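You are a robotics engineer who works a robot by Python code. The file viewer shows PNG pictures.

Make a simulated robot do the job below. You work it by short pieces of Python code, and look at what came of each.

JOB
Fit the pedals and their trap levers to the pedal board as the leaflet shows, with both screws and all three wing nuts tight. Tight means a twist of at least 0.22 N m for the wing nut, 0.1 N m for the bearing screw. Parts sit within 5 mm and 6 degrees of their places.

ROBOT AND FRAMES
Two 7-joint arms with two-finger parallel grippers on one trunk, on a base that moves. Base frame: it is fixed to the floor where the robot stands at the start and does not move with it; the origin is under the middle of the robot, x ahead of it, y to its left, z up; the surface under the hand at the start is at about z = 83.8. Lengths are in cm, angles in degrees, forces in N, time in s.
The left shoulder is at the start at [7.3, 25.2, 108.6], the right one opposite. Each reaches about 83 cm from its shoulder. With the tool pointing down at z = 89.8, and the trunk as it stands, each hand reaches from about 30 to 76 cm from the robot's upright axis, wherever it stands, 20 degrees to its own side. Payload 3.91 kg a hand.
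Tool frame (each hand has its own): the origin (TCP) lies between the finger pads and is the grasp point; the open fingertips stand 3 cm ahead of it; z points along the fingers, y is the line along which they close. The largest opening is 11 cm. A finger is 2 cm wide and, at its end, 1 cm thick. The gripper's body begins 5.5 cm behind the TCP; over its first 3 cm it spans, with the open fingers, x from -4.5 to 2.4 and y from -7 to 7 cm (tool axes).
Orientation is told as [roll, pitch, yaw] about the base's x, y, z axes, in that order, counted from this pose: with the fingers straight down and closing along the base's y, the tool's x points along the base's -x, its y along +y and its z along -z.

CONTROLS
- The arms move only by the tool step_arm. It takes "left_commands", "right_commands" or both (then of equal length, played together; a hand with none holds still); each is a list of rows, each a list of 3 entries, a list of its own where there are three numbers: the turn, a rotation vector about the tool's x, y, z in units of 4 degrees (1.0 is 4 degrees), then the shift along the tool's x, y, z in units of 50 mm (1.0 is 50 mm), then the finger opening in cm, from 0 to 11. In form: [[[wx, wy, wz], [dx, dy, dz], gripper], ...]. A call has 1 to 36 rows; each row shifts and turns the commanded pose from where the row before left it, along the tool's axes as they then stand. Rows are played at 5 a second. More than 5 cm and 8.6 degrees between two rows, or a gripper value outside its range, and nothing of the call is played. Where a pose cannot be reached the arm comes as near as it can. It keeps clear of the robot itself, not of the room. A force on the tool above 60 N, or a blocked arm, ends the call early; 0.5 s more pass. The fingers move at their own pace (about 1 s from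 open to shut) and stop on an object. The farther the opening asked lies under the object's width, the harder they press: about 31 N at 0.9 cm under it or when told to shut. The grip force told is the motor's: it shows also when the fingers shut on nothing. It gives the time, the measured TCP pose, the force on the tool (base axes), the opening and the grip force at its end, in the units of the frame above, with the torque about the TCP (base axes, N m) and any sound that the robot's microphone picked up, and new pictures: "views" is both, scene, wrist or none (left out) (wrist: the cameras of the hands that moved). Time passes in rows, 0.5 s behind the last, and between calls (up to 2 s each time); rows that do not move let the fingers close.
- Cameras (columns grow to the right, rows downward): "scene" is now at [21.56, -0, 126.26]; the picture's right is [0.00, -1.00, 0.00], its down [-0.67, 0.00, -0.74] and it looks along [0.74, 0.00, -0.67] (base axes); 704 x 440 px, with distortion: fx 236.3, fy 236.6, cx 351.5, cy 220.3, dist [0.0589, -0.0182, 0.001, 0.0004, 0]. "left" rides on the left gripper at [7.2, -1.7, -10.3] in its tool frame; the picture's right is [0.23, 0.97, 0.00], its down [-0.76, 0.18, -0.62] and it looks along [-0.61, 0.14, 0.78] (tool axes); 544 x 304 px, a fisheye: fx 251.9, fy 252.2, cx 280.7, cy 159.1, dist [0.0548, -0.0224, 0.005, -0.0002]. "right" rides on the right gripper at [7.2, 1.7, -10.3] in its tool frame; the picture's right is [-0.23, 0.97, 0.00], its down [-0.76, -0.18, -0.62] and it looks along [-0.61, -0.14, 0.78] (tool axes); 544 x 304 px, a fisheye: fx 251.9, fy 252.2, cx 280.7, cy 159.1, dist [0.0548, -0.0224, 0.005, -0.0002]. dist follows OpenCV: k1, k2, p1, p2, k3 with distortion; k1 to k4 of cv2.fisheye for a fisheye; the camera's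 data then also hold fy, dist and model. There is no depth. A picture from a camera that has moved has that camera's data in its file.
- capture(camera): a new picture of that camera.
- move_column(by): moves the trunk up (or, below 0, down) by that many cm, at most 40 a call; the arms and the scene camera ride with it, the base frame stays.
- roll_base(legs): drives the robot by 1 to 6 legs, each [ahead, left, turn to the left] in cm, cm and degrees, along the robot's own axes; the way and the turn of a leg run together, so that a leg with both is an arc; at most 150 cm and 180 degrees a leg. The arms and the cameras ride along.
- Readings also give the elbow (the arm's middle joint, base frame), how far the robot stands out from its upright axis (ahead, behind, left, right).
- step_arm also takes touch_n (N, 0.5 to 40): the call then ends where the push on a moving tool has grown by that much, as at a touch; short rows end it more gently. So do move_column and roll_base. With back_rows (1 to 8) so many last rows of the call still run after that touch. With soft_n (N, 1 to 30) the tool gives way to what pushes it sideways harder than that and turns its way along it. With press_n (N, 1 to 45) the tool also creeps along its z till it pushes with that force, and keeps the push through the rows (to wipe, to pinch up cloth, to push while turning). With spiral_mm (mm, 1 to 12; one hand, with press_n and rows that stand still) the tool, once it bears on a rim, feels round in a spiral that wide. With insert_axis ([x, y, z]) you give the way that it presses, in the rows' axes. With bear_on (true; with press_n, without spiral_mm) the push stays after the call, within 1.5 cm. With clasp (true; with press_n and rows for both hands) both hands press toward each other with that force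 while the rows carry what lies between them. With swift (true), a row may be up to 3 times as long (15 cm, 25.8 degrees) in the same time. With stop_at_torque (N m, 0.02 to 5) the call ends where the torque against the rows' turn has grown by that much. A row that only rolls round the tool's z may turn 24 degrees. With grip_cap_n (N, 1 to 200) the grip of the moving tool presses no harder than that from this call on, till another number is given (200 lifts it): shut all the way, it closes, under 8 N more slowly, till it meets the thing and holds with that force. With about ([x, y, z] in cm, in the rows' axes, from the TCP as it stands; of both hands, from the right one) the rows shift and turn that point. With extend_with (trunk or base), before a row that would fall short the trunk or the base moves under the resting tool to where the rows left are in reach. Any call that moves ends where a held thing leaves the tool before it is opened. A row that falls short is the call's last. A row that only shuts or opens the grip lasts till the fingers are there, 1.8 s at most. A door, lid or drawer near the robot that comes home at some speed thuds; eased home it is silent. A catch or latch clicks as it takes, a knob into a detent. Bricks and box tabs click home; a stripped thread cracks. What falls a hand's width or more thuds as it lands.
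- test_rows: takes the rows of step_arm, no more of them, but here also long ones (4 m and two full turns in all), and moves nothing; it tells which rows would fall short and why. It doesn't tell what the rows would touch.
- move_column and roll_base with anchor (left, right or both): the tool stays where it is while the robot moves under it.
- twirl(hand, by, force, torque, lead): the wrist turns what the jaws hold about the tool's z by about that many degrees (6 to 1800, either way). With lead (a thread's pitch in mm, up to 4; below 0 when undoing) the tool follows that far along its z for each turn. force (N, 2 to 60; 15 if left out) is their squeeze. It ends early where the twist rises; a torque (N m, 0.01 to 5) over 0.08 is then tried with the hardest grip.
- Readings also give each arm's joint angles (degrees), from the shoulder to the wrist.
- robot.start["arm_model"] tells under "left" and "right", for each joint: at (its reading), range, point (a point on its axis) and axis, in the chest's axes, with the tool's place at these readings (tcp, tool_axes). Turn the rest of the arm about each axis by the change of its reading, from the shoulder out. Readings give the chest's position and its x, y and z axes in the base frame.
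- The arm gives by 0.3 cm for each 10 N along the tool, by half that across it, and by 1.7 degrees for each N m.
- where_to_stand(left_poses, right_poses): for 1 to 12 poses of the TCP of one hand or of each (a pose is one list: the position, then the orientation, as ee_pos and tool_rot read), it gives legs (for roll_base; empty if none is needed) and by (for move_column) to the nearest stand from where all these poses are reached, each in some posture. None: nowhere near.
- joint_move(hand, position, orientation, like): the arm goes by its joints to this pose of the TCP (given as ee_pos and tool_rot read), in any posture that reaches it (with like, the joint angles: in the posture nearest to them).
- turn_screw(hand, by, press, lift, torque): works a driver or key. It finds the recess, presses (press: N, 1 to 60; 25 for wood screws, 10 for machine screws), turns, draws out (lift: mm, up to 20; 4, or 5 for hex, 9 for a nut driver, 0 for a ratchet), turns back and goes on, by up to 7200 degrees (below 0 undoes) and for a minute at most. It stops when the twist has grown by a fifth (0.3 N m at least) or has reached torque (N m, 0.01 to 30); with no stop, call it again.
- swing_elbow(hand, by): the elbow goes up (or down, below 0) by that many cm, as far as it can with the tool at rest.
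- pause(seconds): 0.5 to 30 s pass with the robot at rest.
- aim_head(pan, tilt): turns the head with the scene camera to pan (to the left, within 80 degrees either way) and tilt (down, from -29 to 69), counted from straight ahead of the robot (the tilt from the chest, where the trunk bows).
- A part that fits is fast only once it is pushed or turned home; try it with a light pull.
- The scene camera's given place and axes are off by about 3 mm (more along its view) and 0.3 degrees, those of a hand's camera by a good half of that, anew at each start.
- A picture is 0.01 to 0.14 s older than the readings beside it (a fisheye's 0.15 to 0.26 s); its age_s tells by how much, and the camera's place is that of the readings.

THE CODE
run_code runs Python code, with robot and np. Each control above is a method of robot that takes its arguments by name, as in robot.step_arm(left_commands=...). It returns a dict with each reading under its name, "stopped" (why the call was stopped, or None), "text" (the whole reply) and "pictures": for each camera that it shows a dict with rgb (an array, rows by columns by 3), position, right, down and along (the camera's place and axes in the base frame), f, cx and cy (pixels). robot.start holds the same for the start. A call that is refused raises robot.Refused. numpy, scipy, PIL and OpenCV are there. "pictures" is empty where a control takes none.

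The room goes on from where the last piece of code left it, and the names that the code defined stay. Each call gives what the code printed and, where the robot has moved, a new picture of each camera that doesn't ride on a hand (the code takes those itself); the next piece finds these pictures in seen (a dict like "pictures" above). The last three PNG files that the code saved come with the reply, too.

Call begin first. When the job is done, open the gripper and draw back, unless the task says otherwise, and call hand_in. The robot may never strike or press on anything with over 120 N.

Request:
begin()

```text
The code runs in /workdir/runs/start0.
time_s: 0.0
left_ee_pos: [34.43, 36.13, 118.88]
left_tool_rot: [-0.1, 0.0, 0.0]
left_force: [0.1, 0.0, 0.4]
left_moment: [0.0, 0.01, 0.02]
left_grip_width: 10.99
left_grasp_force: 0.1
left_joint angles: [30.0, 122.7, 35.7, 110.6, -45.7, 105.0, -142.3]
left_elbow: [10.28, 52.26, 128.14]
right_ee_pos: [36.52, -1.26, 115.4]
right_tool_rot: [-0.1, 0.0, 0.0]
right_force: [0.7, -0.1, 0.3]
right_moment: [-0.01, 0.03, 0.02]
right_grip_width: 11.0
right_grasp_force: 0.0
right_joint angles: [138.8, 10.6, -62.7, 100.3, -64.8, 115.2, -80.2]
right_elbow: [38.43, -28.86, 120.27]
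trunk travel left (down, up): [-35.0, 16.4]
robot x, y, heading: [-0.07, 0.2, 0.2]
stands out: [45.3, 30.6, 60.3, 35.1]
chest position: [5.66, -0.02, 109.66]
chest axes: [[0.8595, 0.0, -0.5112], [0.0, 1.0, 0.0], [0.5112, 0.0, 0.8595]]
head pan, tilt: [0.0, 41.9]
at 0 s; pictures: scene
```

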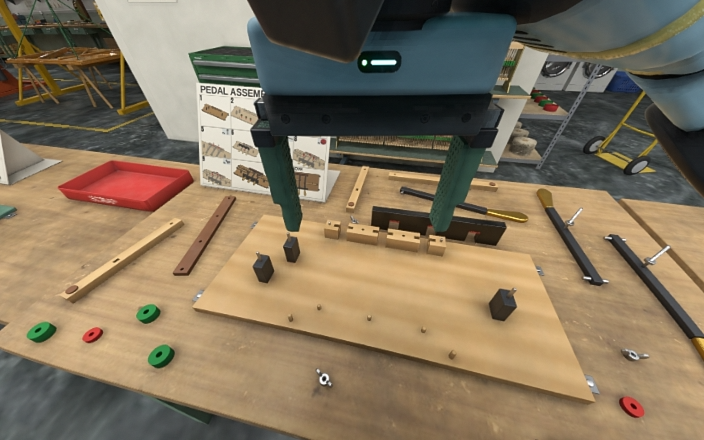

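```python
import numpy as np, cv2
from PIL import Image
print(robot.start.keys())
print(robot.start['arm_model'])
for c in ['left','right']:
    r=robot.capture(camera=c)
    print(r['text'])
    p=r['pictures'][c]
    print({k:v for k,v in p.items() if k!='rgb'})
    Image.fromarray(p['rgb']).save(f'{c}.png')
print({k:v for k,v in robot.start['pictures']['scene'].items() if k!='rgb'})
```

```text
dict_keys(['stopped', 'text', 'time_s', 'left_ee_pos', 'left_tool_rot', 'left_force', 'left_moment', 'left_grip_width', 'left_grasp_force', 'left_joint angles', 'left_elbow', 'right_ee_pos', 'right_tool_rot', 'right_force', 'right_moment', 'right_grip_width', 'right_grasp_force', 'right_joint angles', 'right_elbow', 'trunk travel left (down, up)', 'robot x, y, heading', 'stands out', 'chest position', 'chest axes', 'head pan, tilt', 'pictures', 'arm_model'])
{'left': {'at': [29.97, 122.72, 35.66, 110.62, -45.7, 104.96, -142.25], 'range': [[-66.0, 170.0], [-23.0, 147.0], [-147.0, 147.0], [2.0, 144.0], [-164.0, 164.0], [-115.0, 115.0], [-172.0, 172.0]], 'point': [[2.0, 18.2, 0.0], [2.0, 25.2, 0.0], [-0.7, 33.6, 4.68], [-5.61, 52.25, 18.08], [-0.72, 48.47, 26.29], [10.23, 36.12, 39.09], [13.05, 36.12, 34.36]], 'axis': [[0.0, -1.0, 0.0], [0.8663, 0.0, 0.4995], [0.27, -0.8413, -0.4683], [0.8465, 0.4392, -0.301], [-0.5246, 0.5913, -0.6125], [0.526, 0.7908, 0.3128], [-0.5112, 0.0001, 0.8595]], 'slides': [False, False, False, False, False, False, False], 'tcp': [19.95, 36.12, 22.76], 'tool_axes': [[-0.8595, -0.0002, -0.5112], [-0.0001, 1.0, -0.0001], [0.5112, -0.0001, -0.8595]]}, 'right': {'at': [138.76, 10.57, -62.68, 100.3, -64.77, 115.16, -80.15], 'range': [[-66.0, 170.0], [-23.0, 147.0], [-147.0, 147.0], [2.0, 144.0], [-164.0, 164.0], [-115.0, 115.0], [-172.0, 172.0]], 'point': [[2.0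, -18.2, 0.0], [2.0, -25.2, 0.0], [8.47, -27.03, 7.38], [22.86, -28.68, 25.87], [21.2, -19.99, 31.1], [13.9, -1.35, 37.07], [16.71, -1.35, 32.35]], 'axis': [[0.0, -1.0, 0.0], [0.7519, 0.0, -0.6593], [0.6481, -0.1834, 0.7392], [-0.7235, -0.4512, 0.5224], [-0.3497, 0.8921, 0.2861], [-0.8468, -0.1703, -0.5039], [0.5114, -0.0005, -0.8593]], 'slides': [False, False, False, False, False, False, False], 'tcp': [23.61, -1.36, 20.75], 'tool_axes': [[-0.8593, 0.0007, -0.5114], [0.0009, 1.0, -0.0001], [0.5114, -0.0005, -0.8593]]}}
taken
{'position': array([ 27.13,  34.61, 129.34]), 'right': array([-2.286e-01,  9.735e-01, -9.000e-04]), 'down': array([0.7617, 0.1794, 0.6226]), 'along': array([ 0.6062,  0.1417, -0.7825]), 'f': 251.9, 'cx': 280.7, 'cy': 159.1, 'fy': 252.2, 'dist': array([ 0.0548, -0.0224,  0.005 , -0.0002]), 'model': 'fisheye', 'age_s': 0.226}
taken
{'position': array([ 29.27,   0.29, 125.82]), 'right': array([ 0.2265,  0.974 , -0.0018]), 'down': array([ 0.7621, -0.176 ,  0.6231]), 'along': array([ 0.6067, -0.1425, -0.7821]), 'f': 251.9, 'cx': 280.7, 'cy': 159.1, 'fy': 252.2, 'dist': array([ 0.0548, -0.0224,  0.005 , -0.0002]), 'model': 'fisheye', 'age_s': 0.182}
{'position': array([ 21.56,  -0.  , 126.26]), 'right': array([ 0., -1.,  0.]), 'down': array([-0.6683,  0.    , -0.7438]), 'along': array([ 0.7438,  0.    , -0.6683]), 'f': 236.3, 'cx': 351.5, 'cy': 220.3, 'fy': 236.6, 'dist': array([ 0.0589, -0.0182,  0.001 ,  0.0004,  0.    ]), 'model': 'radial', 'age_s': 0.05}
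at 0 s; pictures: left.png, right.png
```

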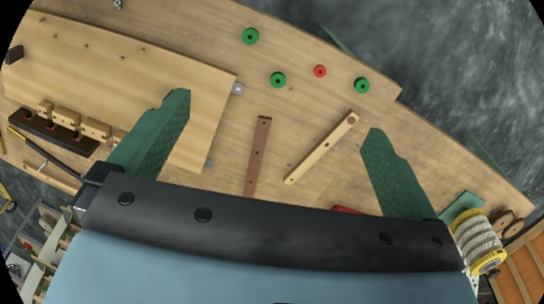

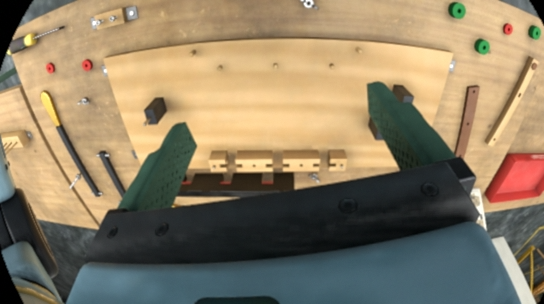

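```python
from scipy.spatial.transform import Rotation as Rot
import pickle, os
R0=np.diag([-1.,1,-1])
def rpy2R(r): return Rot.from_euler('xyz',r,degrees=True).as_matrix()@R0
def R2rpy(R): return Rot.from_matrix(R@R0.T).as_euler('xyz',degrees=True)
S={}
GR={'left':11.0,'right':11.0}
def upd(r):
    for k,v in r.items():
        if k not in('pictures','text'): S[k]=v
    return r
upd(robot.start)
def pose(h): return np.array(S[h+'_ee_pos'],float), rpy2R(S[h+'_tool_rot'])
def rows_to(p0,Ra,p1,Rb,g,step=4.5,ang=8.0,nmin=1):
    p0=np.array(p0,float);p1=np.array(p1,float)
    rv=Rot.from_matrix(Ra.T@Rb).as_rotvec()
    n=int(max(nmin,np.ceil(np.linalg.norm(p1-p0)/step),np.ceil(np.degrees(np.linalg.norm(rv))/ang)))
    rows=[];R=Ra.copy()
    for i in range(n):
        d=R.T@((p1-p0)/n)
        rows.append([list(map(float,np.degrees(rv)/n/4)),list(map(float,d/5)),float(g)])
        R=R@Rot.from_rotvec(rv/n).as_matrix()
    return rows
def brief(r,h=None):
    hs=[h] if h else ['left','right']
    s=f"t={r.get('time_s')} stopped={r.get('stopped')}"
    for h in hs:
        if h+'_ee_pos' in r:
            s+=f"\n {h}: pos {r[h+'_ee_pos']} rot {r[h+'_tool_rot']} F {r[h+'_force']} M {r[h+'_moment']} w {r[h+'_grip_width']} gf {r[h+'_grasp_force']}"
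    print(s)
def step(h,rows,**kw):
    kw.setdefault('views','none')
    r=robot.step_arm(**{h+'_commands':rows},**kw); upd(r); return r
print(robot.start['text'])
p,R=pose('right')
rows=rows_to(p,R,[36,-36,118],R,11)
print(robot.test_rows(right_commands=rows)['text'])
r=step('right',rows); print(r['text']); print(r.keys())
```

```text
time_s: 0.0
left_ee_pos: [34.43, 36.13, 118.88]
left_tool_rot: [-0.1, 0.0, 0.0]
left_force: [0.1, 0.0, 0.4]
left_moment: [0.0, 0.01, 0.02]
left_grip_width: 10.99
left_grasp_force: 0.1
left_joint angles: [30.0, 122.7, 35.7, 110.6, -45.7, 105.0, -142.3]
left_elbow: [10.28, 52.26, 128.14]
right_ee_pos: [36.52, -1.26, 115.4]
right_tool_rot: [-0.1, 0.0, 0.0]
right_force: [0.7, -0.1, 0.3]
right_moment: [-0.01, 0.03, 0.02]
right_grip_width: 11.0
right_grasp_force: 0.0
right_joint angles: [138.8, 10.6, -62.7, 100.3, -64.8, 115.2, -80.2]
right_elbow: [38.43, -28.86, 120.27]
trunk travel left (down, up): [-35.0, 16.4]
robot x, y, heading: [-0.07, 0.2, 0.2]
stands out: [45.3, 30.6, 60.3, 35.1]
chest position: [5.66, -0.02, 109.66]
chest axes: [[0.8595, 0.0, -0.5112], [0.0, 1.0, 0.0], [0.5112, 0.0, 0.8595]]
head pan, tilt: [0.0, 41.9]
right hand would fall short: row 8 (row 8: joint 1, 6 at its end (1 is at the shoulder); short by 3.8 cm and 0.0 degrees; another posture of the arm reaches the last pose; with extend_with the robot looks for a place from which the rows are in reach)
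time_s: 2.1
left_ee_pos: [34.44, 36.16, 118.89]
left_tool_rot: [-0.1, 0.0, 0.0]
left_force: [0.2, 0.7, 0.1]
left_moment: [0.02, 0.01, 0.0]
left_grip_width: 10.99
left_grasp_force: 0.0
left_joint angles: [30.1, 122.8, 35.7, 110.5, -45.6, 105.1, -142.3]
left_elbow: [9.84, 52.18, 127.84]
right_ee_pos: [35.86, -31.92, 117.66]
right_tool_rot: [-0.1, 0.0, 0.0]
right_force: [-0.5, -0.1, 0.3]
right_moment: [-0.03, 0.0, 0.0]
right_grip_width: 11.0
right_grasp_force: 0.1
right_joint angles: [169.4, 62.7, -94.8, 112.5, -52.3, 115.5, -122.3]
right_elbow: [19.72, -53.31, 122.03]
right hand out of reach, approached as far as the arm can: row 8 (row 8: joint 1, 6 at its end (1 is at the shoulder); short by 4.3 cm and 0.0 degrees)
right joints allow a turn about the tool's z of: [290.0, -50.0]
trunk travel left (down, up): [-35.0, 16.4]
robot x, y, heading: [-0.06, 0.21, 0.2]
stands out: [40.9, 30.6, 60.3, 60.3]
chest position: [5.61, 0.01, 109.49]
chest axes: [[0.8588, -0.0001, -0.5123], [0.0, 1.0, -0.0002], [0.5123, 0.0002, 0.8588]]
head pan, tilt: [0.0, 41.9]
dict_keys(['stopped', 'text', 'time_s', 'left_ee_pos', 'left_tool_rot', 'left_force', 'left_moment', 'left_grip_width', 'left_grasp_force', 'left_joint angles', 'left_elbow', 'right_ee_pos', 'right_tool_rot', 'right_force', 'right_moment', 'right_grip_width', 'right_grasp_force', 'right_joint angles', 'right_elbow', 'right hand out of reach, approached as far as the arm can', "right joints allow a turn about the tool's z of", 'trunk travel left (down, up)', 'robot x, y, heading', 'stands out', 'chest position', 'chest axes', 'head pan, tilt', 'pictures'])
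at 2 s; pictures: scene
```

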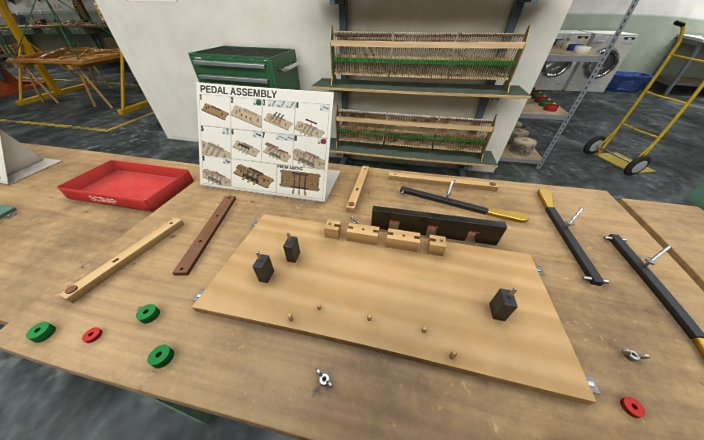

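```python
def save(p,name,scale=1,crop=None):
    im=p['rgb'] if isinstance(p,dict) else p
    if crop is not None:
        x0,y0,x1,y1=crop; im=im[y0:y1,x0:x1]
    if scale!=1: im=cv2.resize(im,None,fx=scale,fy=scale,interpolation=cv2.INTER_CUBIC)
    Image.fromarray(im).save(name+'.png')
PIC={}
PIC['s0']=seen['scene']
save(seen['scene'],'leaf',6,(190,75,345,210))
r=upd(robot.aim_head(pan=-35,tilt=50)); PIC['s1']=r['pictures']['scene']; save(PIC['s1'],'a',2)
r=upd(robot.aim_head(pan=30,tilt=45)); PIC['s2']=r['pictures']['scene']; save(PIC['s2'],'b',2)
```

```text
at 5 s; pictures: scene, leaf.png, a.png, b.png
```

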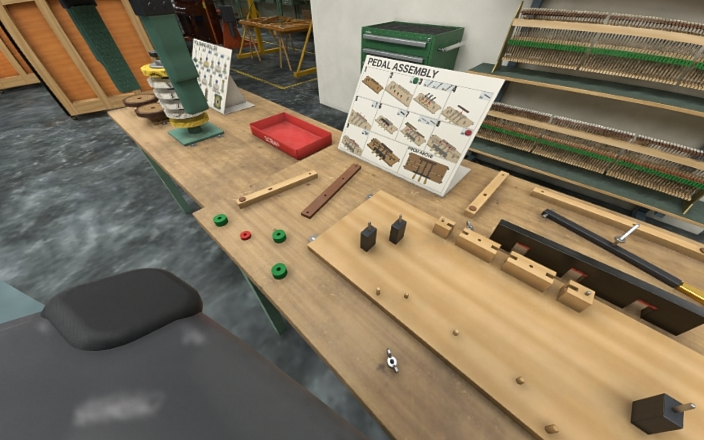

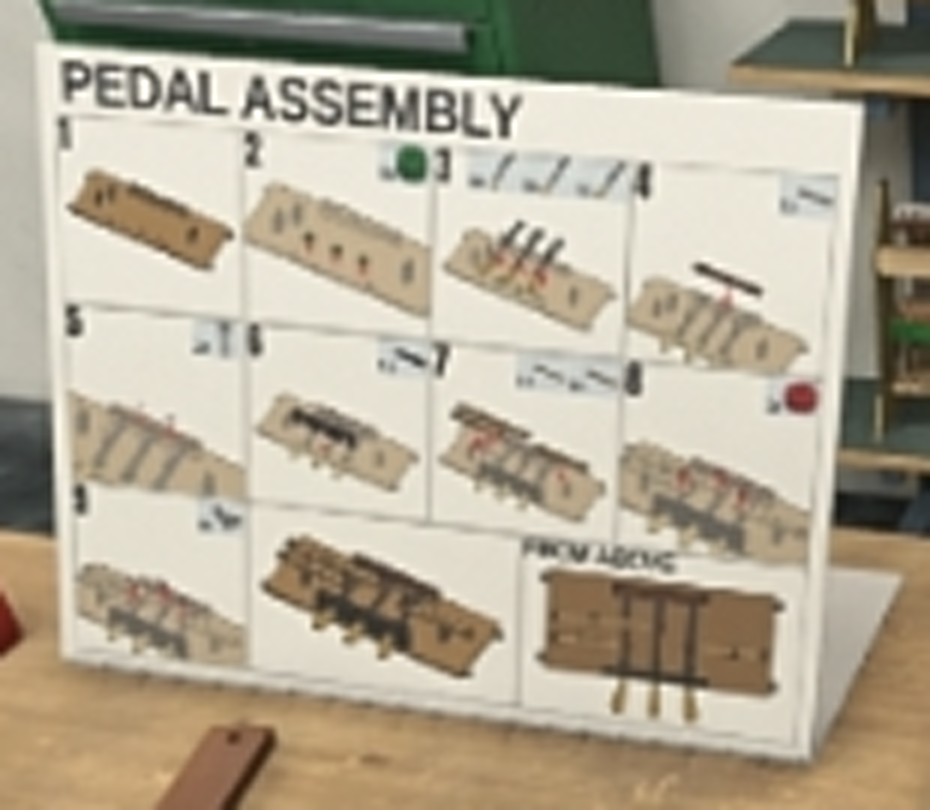

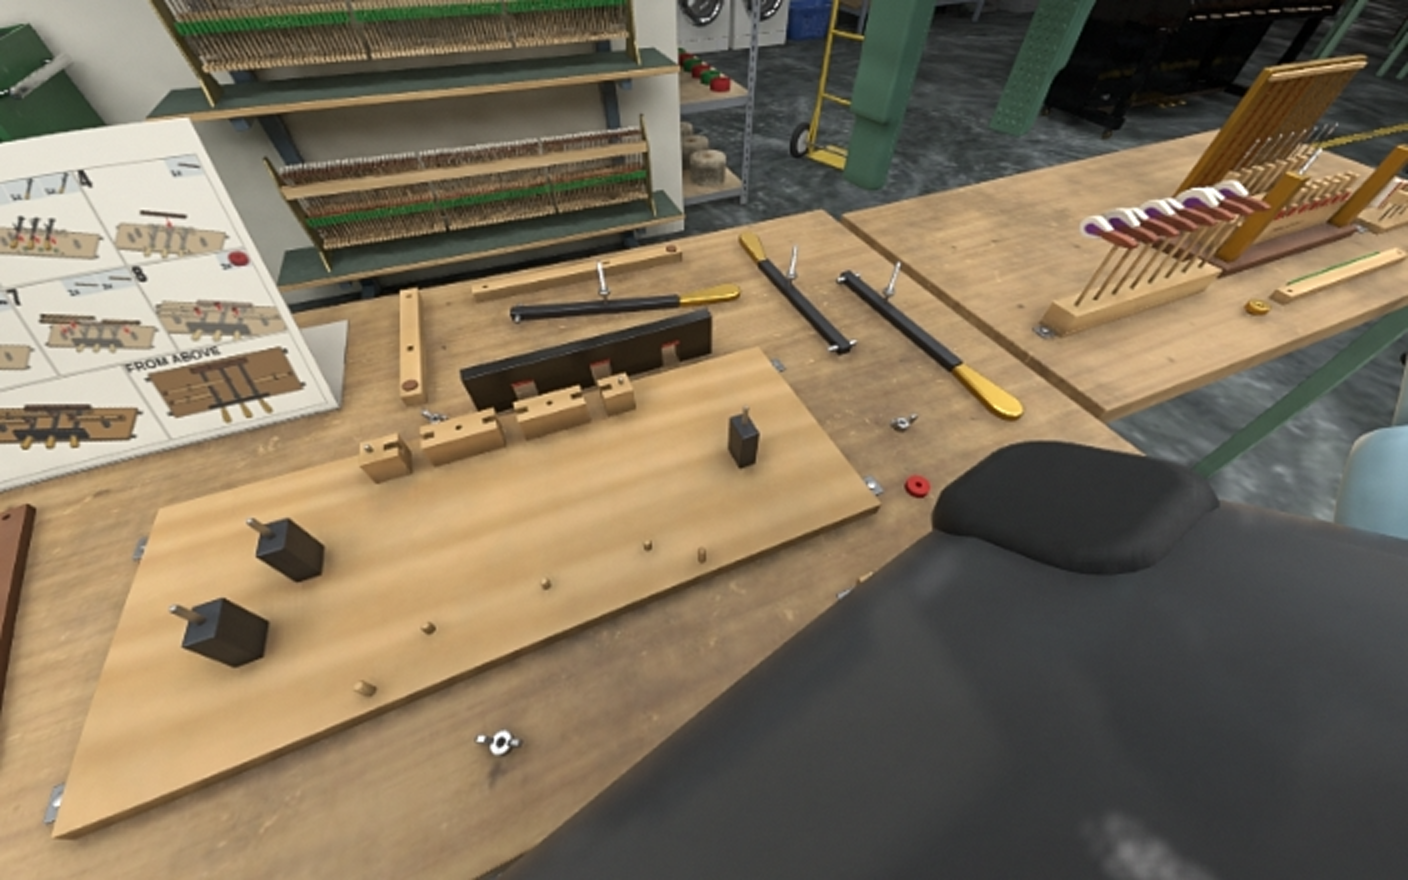

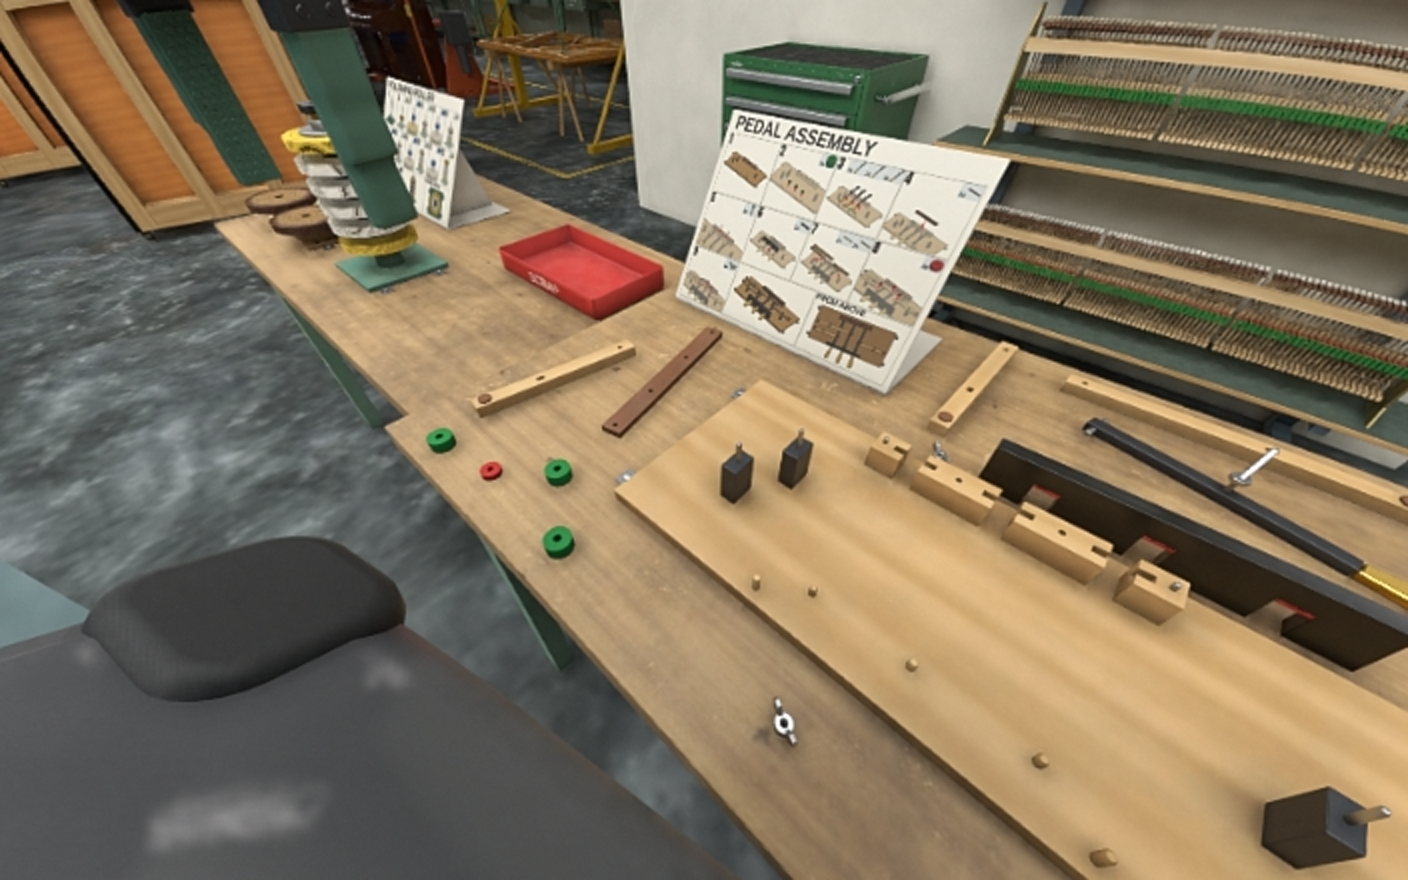

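```python
def K_(p): return np.array([[p['f'],0,p['cx']],[0,p['fy'],p['cy']],[0,0,1.]])
def Rc_(p): return np.array([p['right'],p['down'],p['along']],float).T
def ray(p,uv):
    uv=np.array(uv,float).reshape(-1,1,2)
    if p['model']=='fisheye': n=cv2.fisheye.undistortPoints(uv,K_(p),np.array(p['dist'],float).reshape(4,1))
    else: n=cv2.undistortPointsIter(uv,K_(p),np.array(p['dist'],float),None,None,(3,100,1e-9))
    n=n.reshape(-1,2); d=np.c_[n,np.ones(len(n))]@Rc_(p).T
    return d/np.linalg.norm(d,axis=1,keepdims=True)
def onz(p,uv,z):
    d=ray(p,uv); o=np.array(p['position']); t=(z-o[2])/d[:,2]
    P=o+d*t[:,None]
    return P[0] if np.ndim(uv)==1 else P
def proj(p,P):
    Q=(np.array(P,float).reshape(-1,3)-p['position'])@Rc_(p)
    if p['model']=='fisheye':
        r=np.hypot(Q[:,0],Q[:,1])+1e-12; th=np.arctan2(r,Q[:,2]); k=p['dist']
        td=th*(1+k[0]*th**2+k[1]*th**4+k[2]*th**6+k[3]*th**8)
        uv=np.c_[p['f']*td*Q[:,0]/r+p['cx'],p['fy']*td*Q[:,1]/r+p['cy']]
    else:
        uv=cv2.projectPoints(Q.reshape(-1,1,3),np.zeros(3),np.zeros(3),K_(p),np.array(p['dist'],float))[0].reshape(-1,2)
    return uv[0] if np.ndim(P)==1 else uv
def tri(obs):
    A=np.zeros((3,3));b=np.zeros(3)
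    for p,uv in obs:
        d=ray(p,uv)[0];M=np.eye(3)-np.outer(d,d);A+=M;b+=M@p['position']
    X=np.linalg.solve(A,b)
    return X,[np.round(proj(p,X)-uv,1) for p,uv in obs]
np.set_printoptions(precision=2,suppress=True,linewidth=150)
s0=PIC['s0']
for n,uv in dict(leafBL=(200,185),leafBR=(325,201),g1=(41,331),g2=(148,313),g3=(161,356),red=(92,334),wn1=(324,379),wn2=(634,355),red2=(631,407),bl=(193,308),br=(594,401),fl=(264,215),fr=(530,254),tedge=(0,348),tedge2=(260,440),far=(607,191),lev=(493,186)).items():
    print(n,onz(s0,uv,83.8),onz(s0,uv,82))
print(PIC['s1']['position'],PIC['s2']['position'])
```

```text
leafBL [85.29 47.59 83.8 ] [88.   49.61 82.  ]
leafBR [77.21  7.84 83.8 ] [79.57  8.17 82.  ]
g1 [40.49 53.22 83.8 ] [41.29 55.48 82.  ]
g2 [43.53 37.12 83.8 ] [44.46 38.69 82.  ]
g3 [36.33 30.51 83.8 ] [36.96 31.81 82.  ]
red [39.95 44.1  83.8 ] [40.73 45.97 82.  ]
wn1 [32.81  4.2  83.8 ] [33.29  4.38 82.  ]
wn2 [ 36.72 -45.    83.8 ] [ 37.36 -46.92  82.  ]
red2 [ 29.96 -38.88  83.8 ] [ 30.32 -40.53  82.  ]
bl [44.34 29.57 83.8 ] [45.3  30.82 82.  ]
br [ 30.65 -34.22  83.8 ] [ 31.04 -35.67  82.  ]
fl [70.88 23.92 83.8 ] [72.97 24.93 82.  ]
fr [ 57.39 -40.32  83.8 ] [ 58.91 -42.03  82.  ]
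tedge [37.58 57.64 83.8 ] [38.26 60.09 82.  ]
tedge2 [26.3  11.88 83.8 ] [26.5  12.38 82.  ]
far [ 81.84 -75.72  83.8 ] [ 84.4  -78.94  82.  ]
lev [ 84.79 -44.2   83.8 ] [ 87.48 -46.08  82.  ]
[ 19.53  -4.42 125.02] [ 20.25   4.07 125.7 ]
at 5 s; pictures: none, as the robot has not moved
```

```python
def go(h,pos=None,rot=None,g=None,step_=4.5,ang=8.0,nmin=1,check=True,quiet=False,**kw):
    p,R=pose(h)
    p1=p if pos is None else np.array(pos,float)
    R1=R if rot is None else (rpy2R(rot) if np.ndim(rot)==1 else np.array(rot))
    if g is None: g=GR[h]
    rows=rows_to(p,R,p1,R1,g,step_,ang,nmin)
    assert len(rows)<=36,len(rows)
    if check:
        t=robot.test_rows(**{h+'_commands':rows})
        if 'short' in t['text'] and 'would fall short' in t['text']:
            print('NOT MOVED:',t['text']); return None
    GR[h]=g
    r=step(h,rows,**kw)
    if not quiet: brief(r,h)
    return r
def cap(c,name=None):
    p=robot.capture(camera=c)['pictures'][c]
    if name: PIC[name]=p
    return p
def savew(p,name,scale=2,crop=None):
    im=p['rgb']
    if crop is not None:
        x0,y0,x1,y1=crop; im=im[y0:y1,x0:x1]
    im=cv2.resize(im[::-1,::-1],None,fx=scale,fy=scale,interpolation=cv2.INTER_CUBIC)
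    Image.fromarray(im).save(name+'.png')
r=go('left',[66,30,108],[0,-55,0])
if r:
    print(r['left_joint angles'])
    savew(cap('left','l1'),'a',2.5)
```

```text
t=7.3 stopped=None
 left: pos [66.23, 29.68, 108.35] rot [-0.1, -54.8, 0.0] F [0.8, -0.7, -0.6] M [-0.01, -0.01, 0.0] w 10.99 gf 0.0
[-10.3, 136.7, 40.5, 102.2, -112.4, 39.8, -108.4]
at 7 s; pictures: scene, a.png
```

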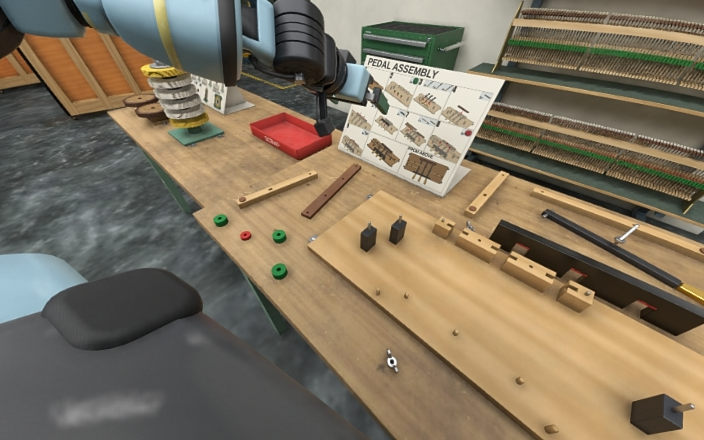

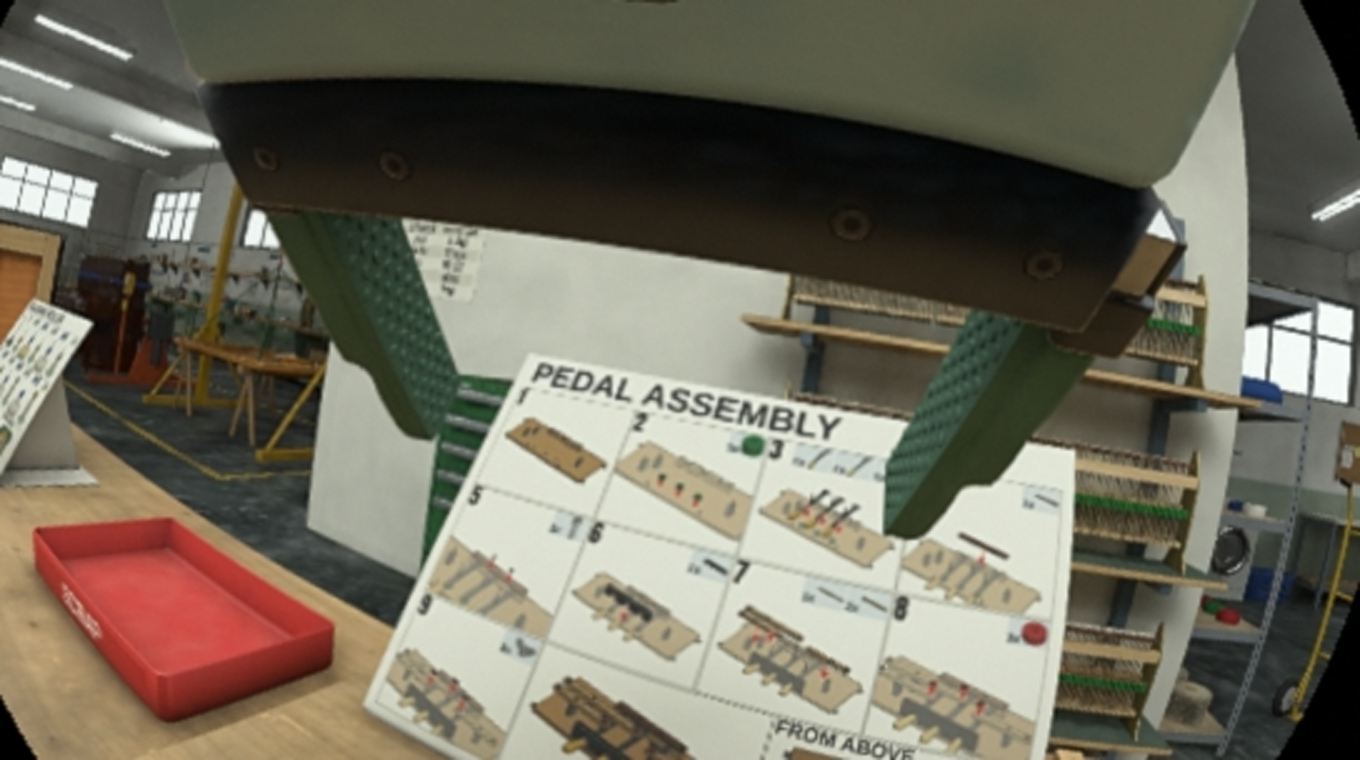

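```python
def unw(xy,s=2,crop=(0,0,544,304)):
    x0,y0,x1,y1=crop
    xy=np.array(xy,float)
    return np.array([x1-1-((xy[...,0]+.5)/s-.5), y1-1-((xy[...,1]+.5)/s-.5)]).T
def uns(xy,s=2,crop=(0,0,0,0)):
    xy=np.array(xy,float)
    return (xy+.5)/s-.5+np.array(crop[:2])
l1=PIC['l1'];s2=PIC['s2']
TL,e=tri([(l1,unw((529,354),2.5)),(s0,(196,82)),(s2,uns((735,110)))]);print(TL,e)
TR,e=tri([(l1,unw((1075,450),2.5)),(s0,(333,92)),(s2,uns((1009,158)))]);print(TR,e)
BL,e=tri([(l1,unw((364,706),2.5)),(s0,(200,184)),(s2,uns((676,297)))]);print(BL,e)
```

```text
[ 99.11  44.17 109.11] [array([-0.5, -0.5]), array([-0.3,  0. ]), array([-0.1, -0.3])]
[ 92.83   5.14 108.93] [array([-0.8, -2.8]), array([-0.4, -1.2]), array([-0. , -0.8])]
[86.07 47.58 84.  ] [array([ 3.7, -3.9]), array([ 0.9, -0.9]), array([ 0.6, -1.5])]
at 7 s; pictures: none, as the robot has not moved
```

```python
LO=np.array([99.1,44.3,109.1]); LU=np.array([92.5,5.1,109.1])-LO; LV=np.array([88.3,47.3,82.2])-LO
LW=np.linalg.norm(LU); LH=np.linalg.norm(LV); LU/=LW; LV-=LU*(LV@LU); LV/=np.linalg.norm(LV)
def rect(p,O,U,V,w,h,ppc):
    a=(np.arange(int(w*ppc))+.5)/ppc; b=(np.arange(int(h*ppc))+.5)/ppc
    A,B=np.meshgrid(a,b)
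    P=np.array(O)+A.reshape(-1,1)*np.array(U)+B.reshape(-1,1)*np.array(V)
    uv=proj(p,P).astype(np.float32).reshape(A.shape+(2,))
    return cv2.remap(p['rgb'],uv[...,0],uv[...,1],cv2.INTER_CUBIC)
CAM={'left':np.array([7.2,-1.7,-10.3]),'right':np.array([7.2,1.7,-10.3])}
def lookpose(h,T,rot,dist):
    R=rpy2R(rot); d=np.array([-0.27,0.08 if h=='left' else -0.08,0.96]); d=R@d/np.linalg.norm(d)
    return np.array(T)-dist*d-R@CAM[h]
def leaf(u,v,rot,dist,name,w=22,h=13):
    T=LO+u*LU+v*LV
    P=lookpose('left',T,rot,dist); print(P)
    r=go('left',P,rot)
    if r is None: return
    robot.pause(seconds=0.5)
    p=cap('left','leaf_'+name)
    Image.fromarray(rect(p,T-w/2*LU-h/2*LV,LU,LV,w,h,60)).save(name+'.png')
leaf(10,8,[0,-55,-11],19,'a')
leaf(30,8,[0,-55,-11],19,'b')
```

```text
[ 89.24  36.14 107.96]
NOT MOVED: left hand would fall short: row 5, 6 (row 5: joint 2 at its end (1 is at the shoulder); short by 3.8 cm and 2.0 degrees; no clear posture reaches the last pose from here; it does with the base 10.0 cm ahead and 0.0 to the left; with extend_with the robot looks for a place from which the rows are in reach)
[ 85.92  16.42 107.96]
NOT MOVED: left hand would fall short: row 4, 5, 6 (row 4: joint 2 at its end (1 is at the shoulder); short by 2.4 cm and 1.0 degrees; another posture of the arm reaches the last pose; with extend_with the robot looks for a place from which the rows are in reach)
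at 7 s; pictures: scene
```

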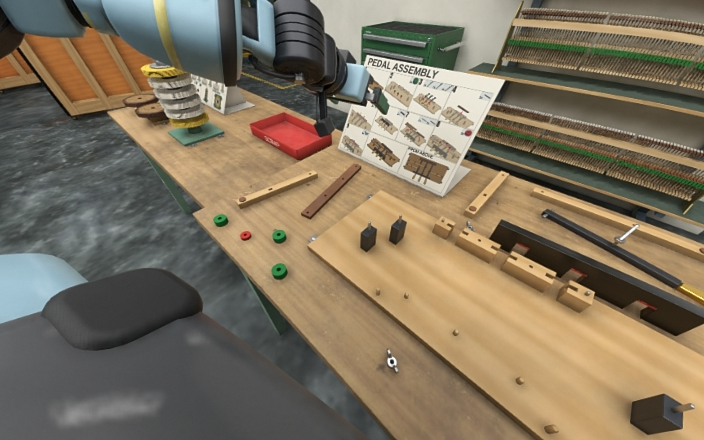

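```python
from scipy.optimize import least_squares
AM=robot.start['arm_model']
def chest():
    return np.array(S['chest position'],float), np.array(S['chest axes'],float).T
def fkc(h,q):
    m=AM[h]; R=np.eye(3); t=np.zeros(3); pts=[]
    for i in range(7):
        a=np.array(m['axis'][i]);a=a/np.linalg.norm(a); pt=np.array(m['point'][i])
        pts.append(R@pt+t)
        Ri=Rot.from_rotvec(a*np.radians(q[i]-m['at'][i])).as_matrix()
        t=t+R@(pt-Ri@pt); R=R@Ri
    return R@np.array(m['tcp'])+t, R@np.array(m['tool_axes']).T, np.array(pts)
def fk(h,q,ch=None):
    c,C=ch or chest(); p,R,pts=fkc(h,q)
    return c+C@p, C@R, c+pts@C.T
for h in ['left','right']:
    p,R,pts=fk(h,S[h+'_joint angles']); print(p,R2rpy(R),S[h+'_ee_pos'],S[h+'_tool_rot'],pts[3],S[h+'_elbow'])
print(S['chest position'],S['chest axes'])
def ik(h,P,R,q0,ch=None,wm=0.3):
    rg=np.array(AM[h]['range']); mid=rg.mean(1); half=(rg[:,1]-rg[:,0])/2
    def f(q):
        p,Rq,_=fk(h,q,ch)
        return np.r_[(p-P)*3,Rot.from_matrix(Rq@R.T).as_rotvec()*100,wm*((q-mid)/half)**3]
    s=least_squares(f,np.clip(q0,rg[:,0]+1,rg[:,1]-1),bounds=(rg[:,0],rg[:,1]),max_nfev=80)
    q=s.x; return q,np.linalg.norm(s.fun[:6]),np.min(np.minimum(q-rg[:,0],rg[:,1]-q))
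def iks(h,P,rot,n=12,ch=None):
    R=rpy2R(rot) if np.ndim(rot)==1 else rot
    rg=np.array(AM[h]['range']); out=[]; rs=np.random.RandomState(0)
    for i in range(n):
        q0=np.array(S[h+'_joint angles']) if i==0 else rg[:,0]+(rg[:,1]-rg[:,0])*rs.uniform(.15,.85,7)
        q,e,m=ik(h,np.array(P,float),R,q0,ch)
        if e<0.3 and not any(np.abs(q-o[0]).max()<8 for o in out): out.append((q,m,fk(h,q,ch)[2][3]))
    return out
for h,P,rot in [('left',[85.9,16.4,108],[0,-55,-11]),('left',[50,15,92],[0,0,-12]),('right',[45,-15,92],[0,0,-12])]:
    print(h,P)
    for q,m,el in iks(h,P,rot): print('  ',q.round(0),round(m),el)
print(robot.where_to_stand(left_poses=[[89.2,36.1,108,0,-55,-11],[85.9,16.4,108,0,-55,-11]])['text'])
```

```text
[ 66.21  29.68 108.5 ] [ -0.04 -54.92   0.08] [66.23, 29.68, 108.35] [-0.1, -54.8, 0.0] [ 25.82  46.6  126.38] [25.96, 46.63, 126.63]
[ 35.76 -31.86 117.7 ] [-0.04 -0.02 -0.11] [35.82, -31.91, 117.67] [-0.1, 0.0, 0.0] [ 19.38 -53.4  121.87] [19.37, -53.51, 121.99]
[5.6, -0.0, 109.63] [[0.8594, 0.0001, -0.5112], [-0.0001, 1.0, 0.0], [0.5112, 0.0, 0.8594]]
left [85.9, 16.4, 108]
left [50, 15, 92]
   [ -40.  146.   69.  105.  -77.   77. -126.] 1 [ 35.24  41.37 117.28]
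   [127.  36. -94. 105.  95. -89.  56.] 26 [ 35.81  42.4  111.53]
   [ 128.   36.  -95.  105.  -84.   87. -124.] 28 [ 35.77  42.37 112.06]
right [45, -15, 92]
   [129.  40. -95. 116. -85.  87. -92.] 28 [ 34.67 -44.06 112.14]
   [124.  40. -90. 116.  93. -91.  88.] 24 [ 34.81 -44.12 110.25]
   [-37. 143.  67. 116. -77.  75. -94.] 4 [ 33.95 -42.85 118.4 ]
legs: [[15.0, 0.0, 0.0], [0.0, 0.0, -15.0]]
by: 0.0
at 7 s; pictures: scene
```

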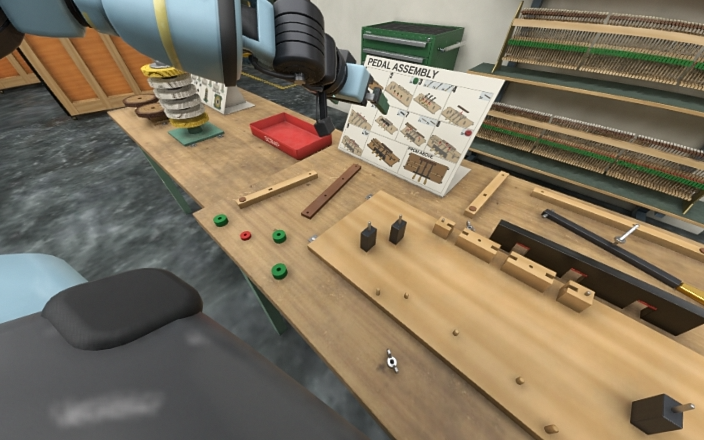

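```python
def jm(h,P,rot,like=None):
    kw={} if like is None else {'like':[float(x) for x in like]}
    r=robot.joint_move(hand=h,position=[float(x) for x in P],orientation=[float(x) for x in rot],**kw); upd(r); brief(r,h); print(r[h+'_joint angles'],r[h+'_elbow']); return r
for q,m,el in iks('left',[62,30,110],[0,-45,-11]): print('  ',q.round(0),round(m),el)
for q,m,el in iks('left',[82,32,108],[0,-60,-11]): print('  ',q.round(0),round(m),el)
```

```text
[ -15.  126.   58.  103.  -92.   52. -140.] 21 [ 23.91  50.77 122.29]
   [121.  56. -65. 103.  70. -78.  34.] 37 [ 28.19  51.25 110.09]
   [103. -23.  38. 103. 150. 115. 132.] 0 [ 37.92  13.89 101.41]
   [ 128.   57.  -74.  103. -107.   74. -144.] 28 [ 27.42  51.67 112.03]
   [ 103.  -23.   37.  103.  -30. -115.  -47.] 0 [ 37.94  14.02 101.3 ]
   [109.  51. -46. 103.  64. -87.  30.] 28 [ 29.98  49.6  105.89]
   [103.  46. -37. 103.  59. -92.  27.] 23 [ 31.12  48.08 103.48]
   [ -43.  146.   73.   53.  -84.   32. -169.] 1 [ 35.66  41.35 115.83]
   [109.  26. -36.  53.  48. -59.  -1.] 49 [ 37.94  37.96 104.64]
   [ 151.   25. -146.   53.  -35.   18.  172.] 0 [ 35.38  37.65 121.78]
   [129. -16.  88.  53. 135.  60. 121.] 7 [ 39.84  19.08 113.21]
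   [ 128.   35.  -86.   53. -100.   40. -169.] 3 [ 36.12  41.7  112.38]
   [111.  28. -44.  53.  53. -56.   2.] 51 [ 37.59  39.04 105.72]
   [106.  21. -24.  53.  40. -62.  -5.] 44 [ 38.44  36.14 103.34]
at 7 s; pictures: none, as the robot has not moved
```

```python
go('left',[58,34,115],[0,-40,-11])
try:
    r=jm('left',[60,32,114],[0,-45,-11],[121,56,-65,103,70,-78,34])
except robot.Refused as e: print(e)
```

```text
t=8.4 stopped=None
 left: pos [57.55, 34.09, 114.94] rot [0.2, -40.4, -11.1] F [0.4, -0.8, 0.7] M [0.0, -0.02, -0.01] w 10.99 gf 0.1
t=14.7 stopped=None
 left: pos [60.09, 32.04, 114.03] rot [0.1, -45.1, -11.1] F [-0.2, 0.4, 0.1] M [-0.03, 0.0, -0.01] w 10.99 gf 0.1
[155.3, 60.4, -101.3, 102.6, 86.2, -66.3, 34.4] [23.21, 52.43, 118.62]
at 15 s; pictures: scene
```

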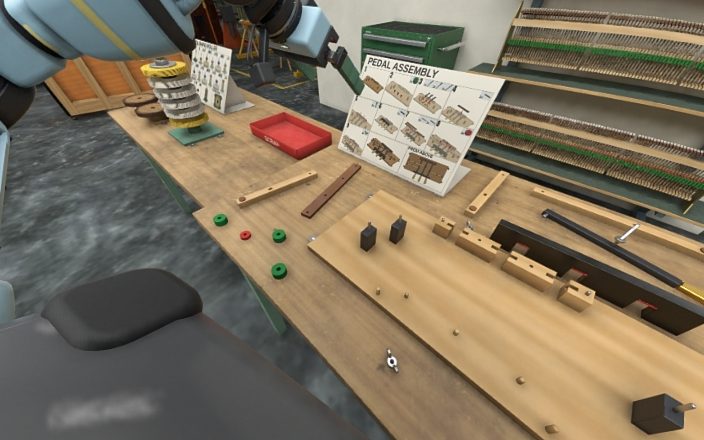

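```python
leaf(10,9,[0,-60,-5],22,'a')
leaf(29,9,[0,-60,-15],20,'b')
print(S['left_joint angles'],S['left_elbow'])
```

```text
[ 85.34  35.71 107.28]
t=16.5 stopped=None
 left: pos [85.2, 35.28, 107.42] rot [0.1, -59.6, -5.3] F [-0.1, -0.8, 0.2] M [0.01, -0.01, 0.01] w 10.99 gf 0.2
[ 84.35  18.13 106.79]
t=18.5 stopped=None
 left: pos [83.9, 18.52, 106.4] rot [-0.1, -60.2, -14.7] F [-0.4, -0.1, 0.1] M [0.01, 0.01, 0.03] w 10.99 gf 0.0
[130.6, 19.8, -97.9, 46.7, 81.5, -34.8, 21.2] [39.02, 34.17, 113.46]
at 19 s; pictures: scene, a.png, b.png
```

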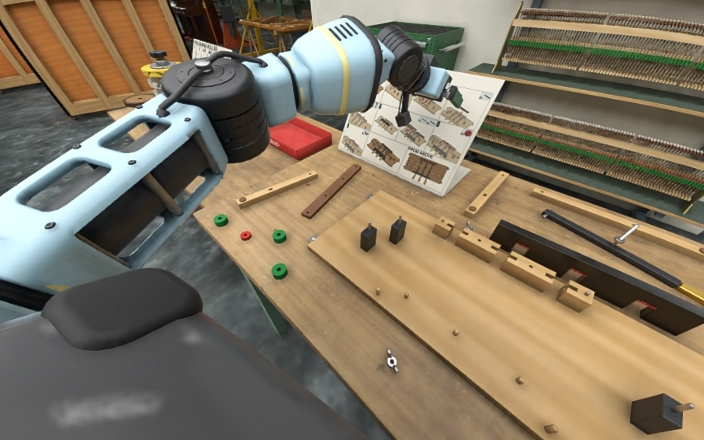

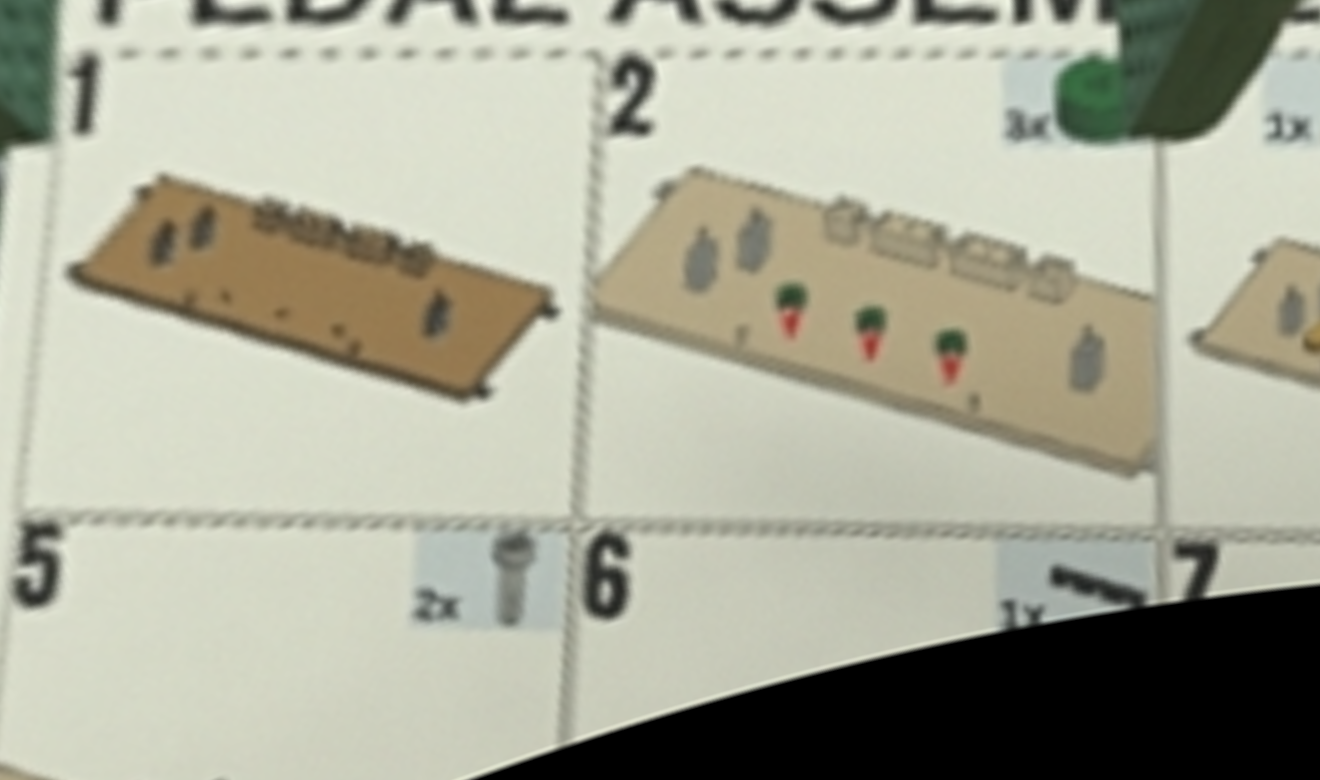

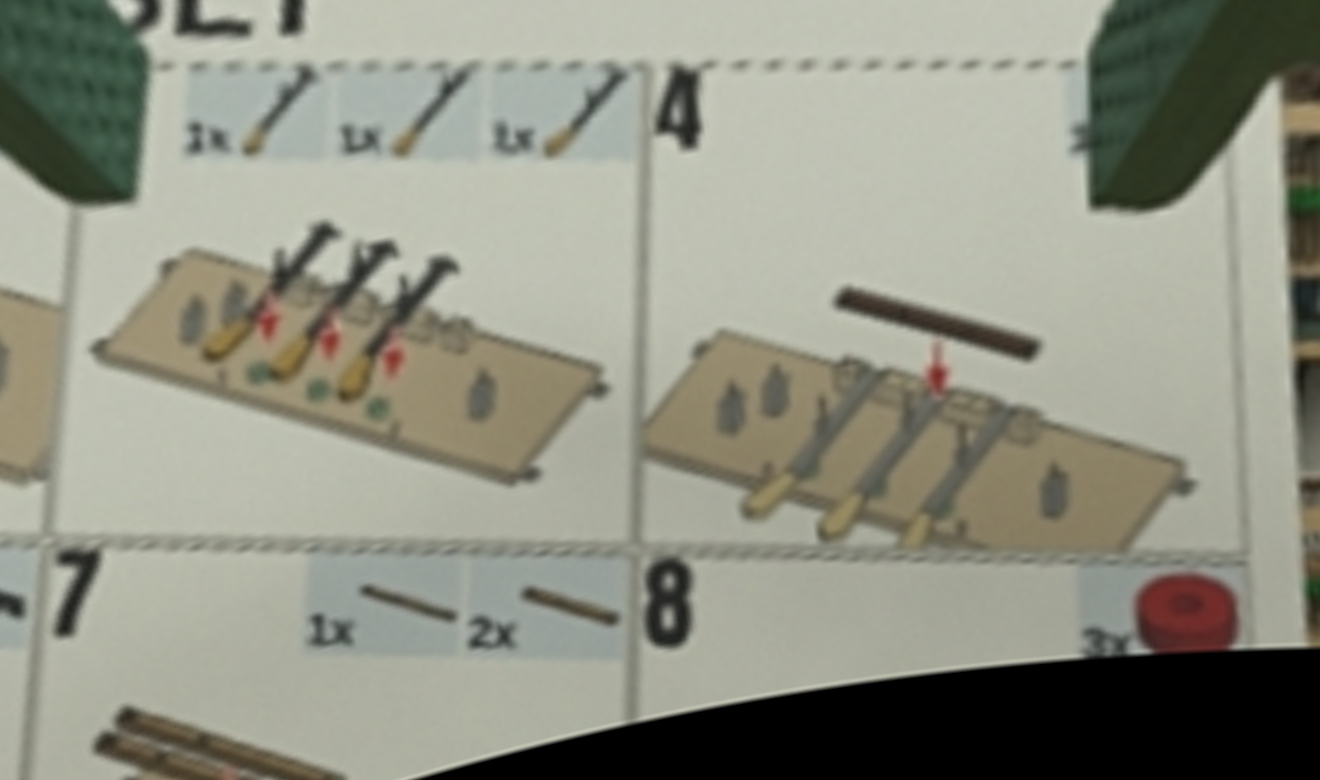

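```python
leaf(29,17,[0,-55,-15],18,'a')
leaf(19,17,[0,-55,-11],18,'b')
leaf(8,17,[0,-55,-5],19.5,'c')
```

```text
[83.72 18.17 99.31]
t=19.8 stopped=None
 left: pos [83.94, 18.14, 99.54] rot [-0.2, -55.0, -15.0] F [0.5, 0.1, -0.4] M [0.01, 0.0, 0.0] w 10.99 gf 0.1
[85.29 27.73 99.31]
t=21.4 stopped=None
 left: pos [85.61, 27.88, 99.22] rot [0.1, -55.1, -11.2] F [0.5, -1.3, -0.4] M [-0.05, -0.01, -0.02] w 10.99 gf 0.0
[85.61 38.14 99.81]
t=23.0 stopped=None
 left: pos [85.37, 38.02, 100.0] rot [0.0, -55.3, -4.9] F [-0.2, -0.5, 0.5] M [0.01, -0.01, -0.01] w 10.99 gf 0.0
at 23 s; pictures: scene, a.png, b.png, c.png
```

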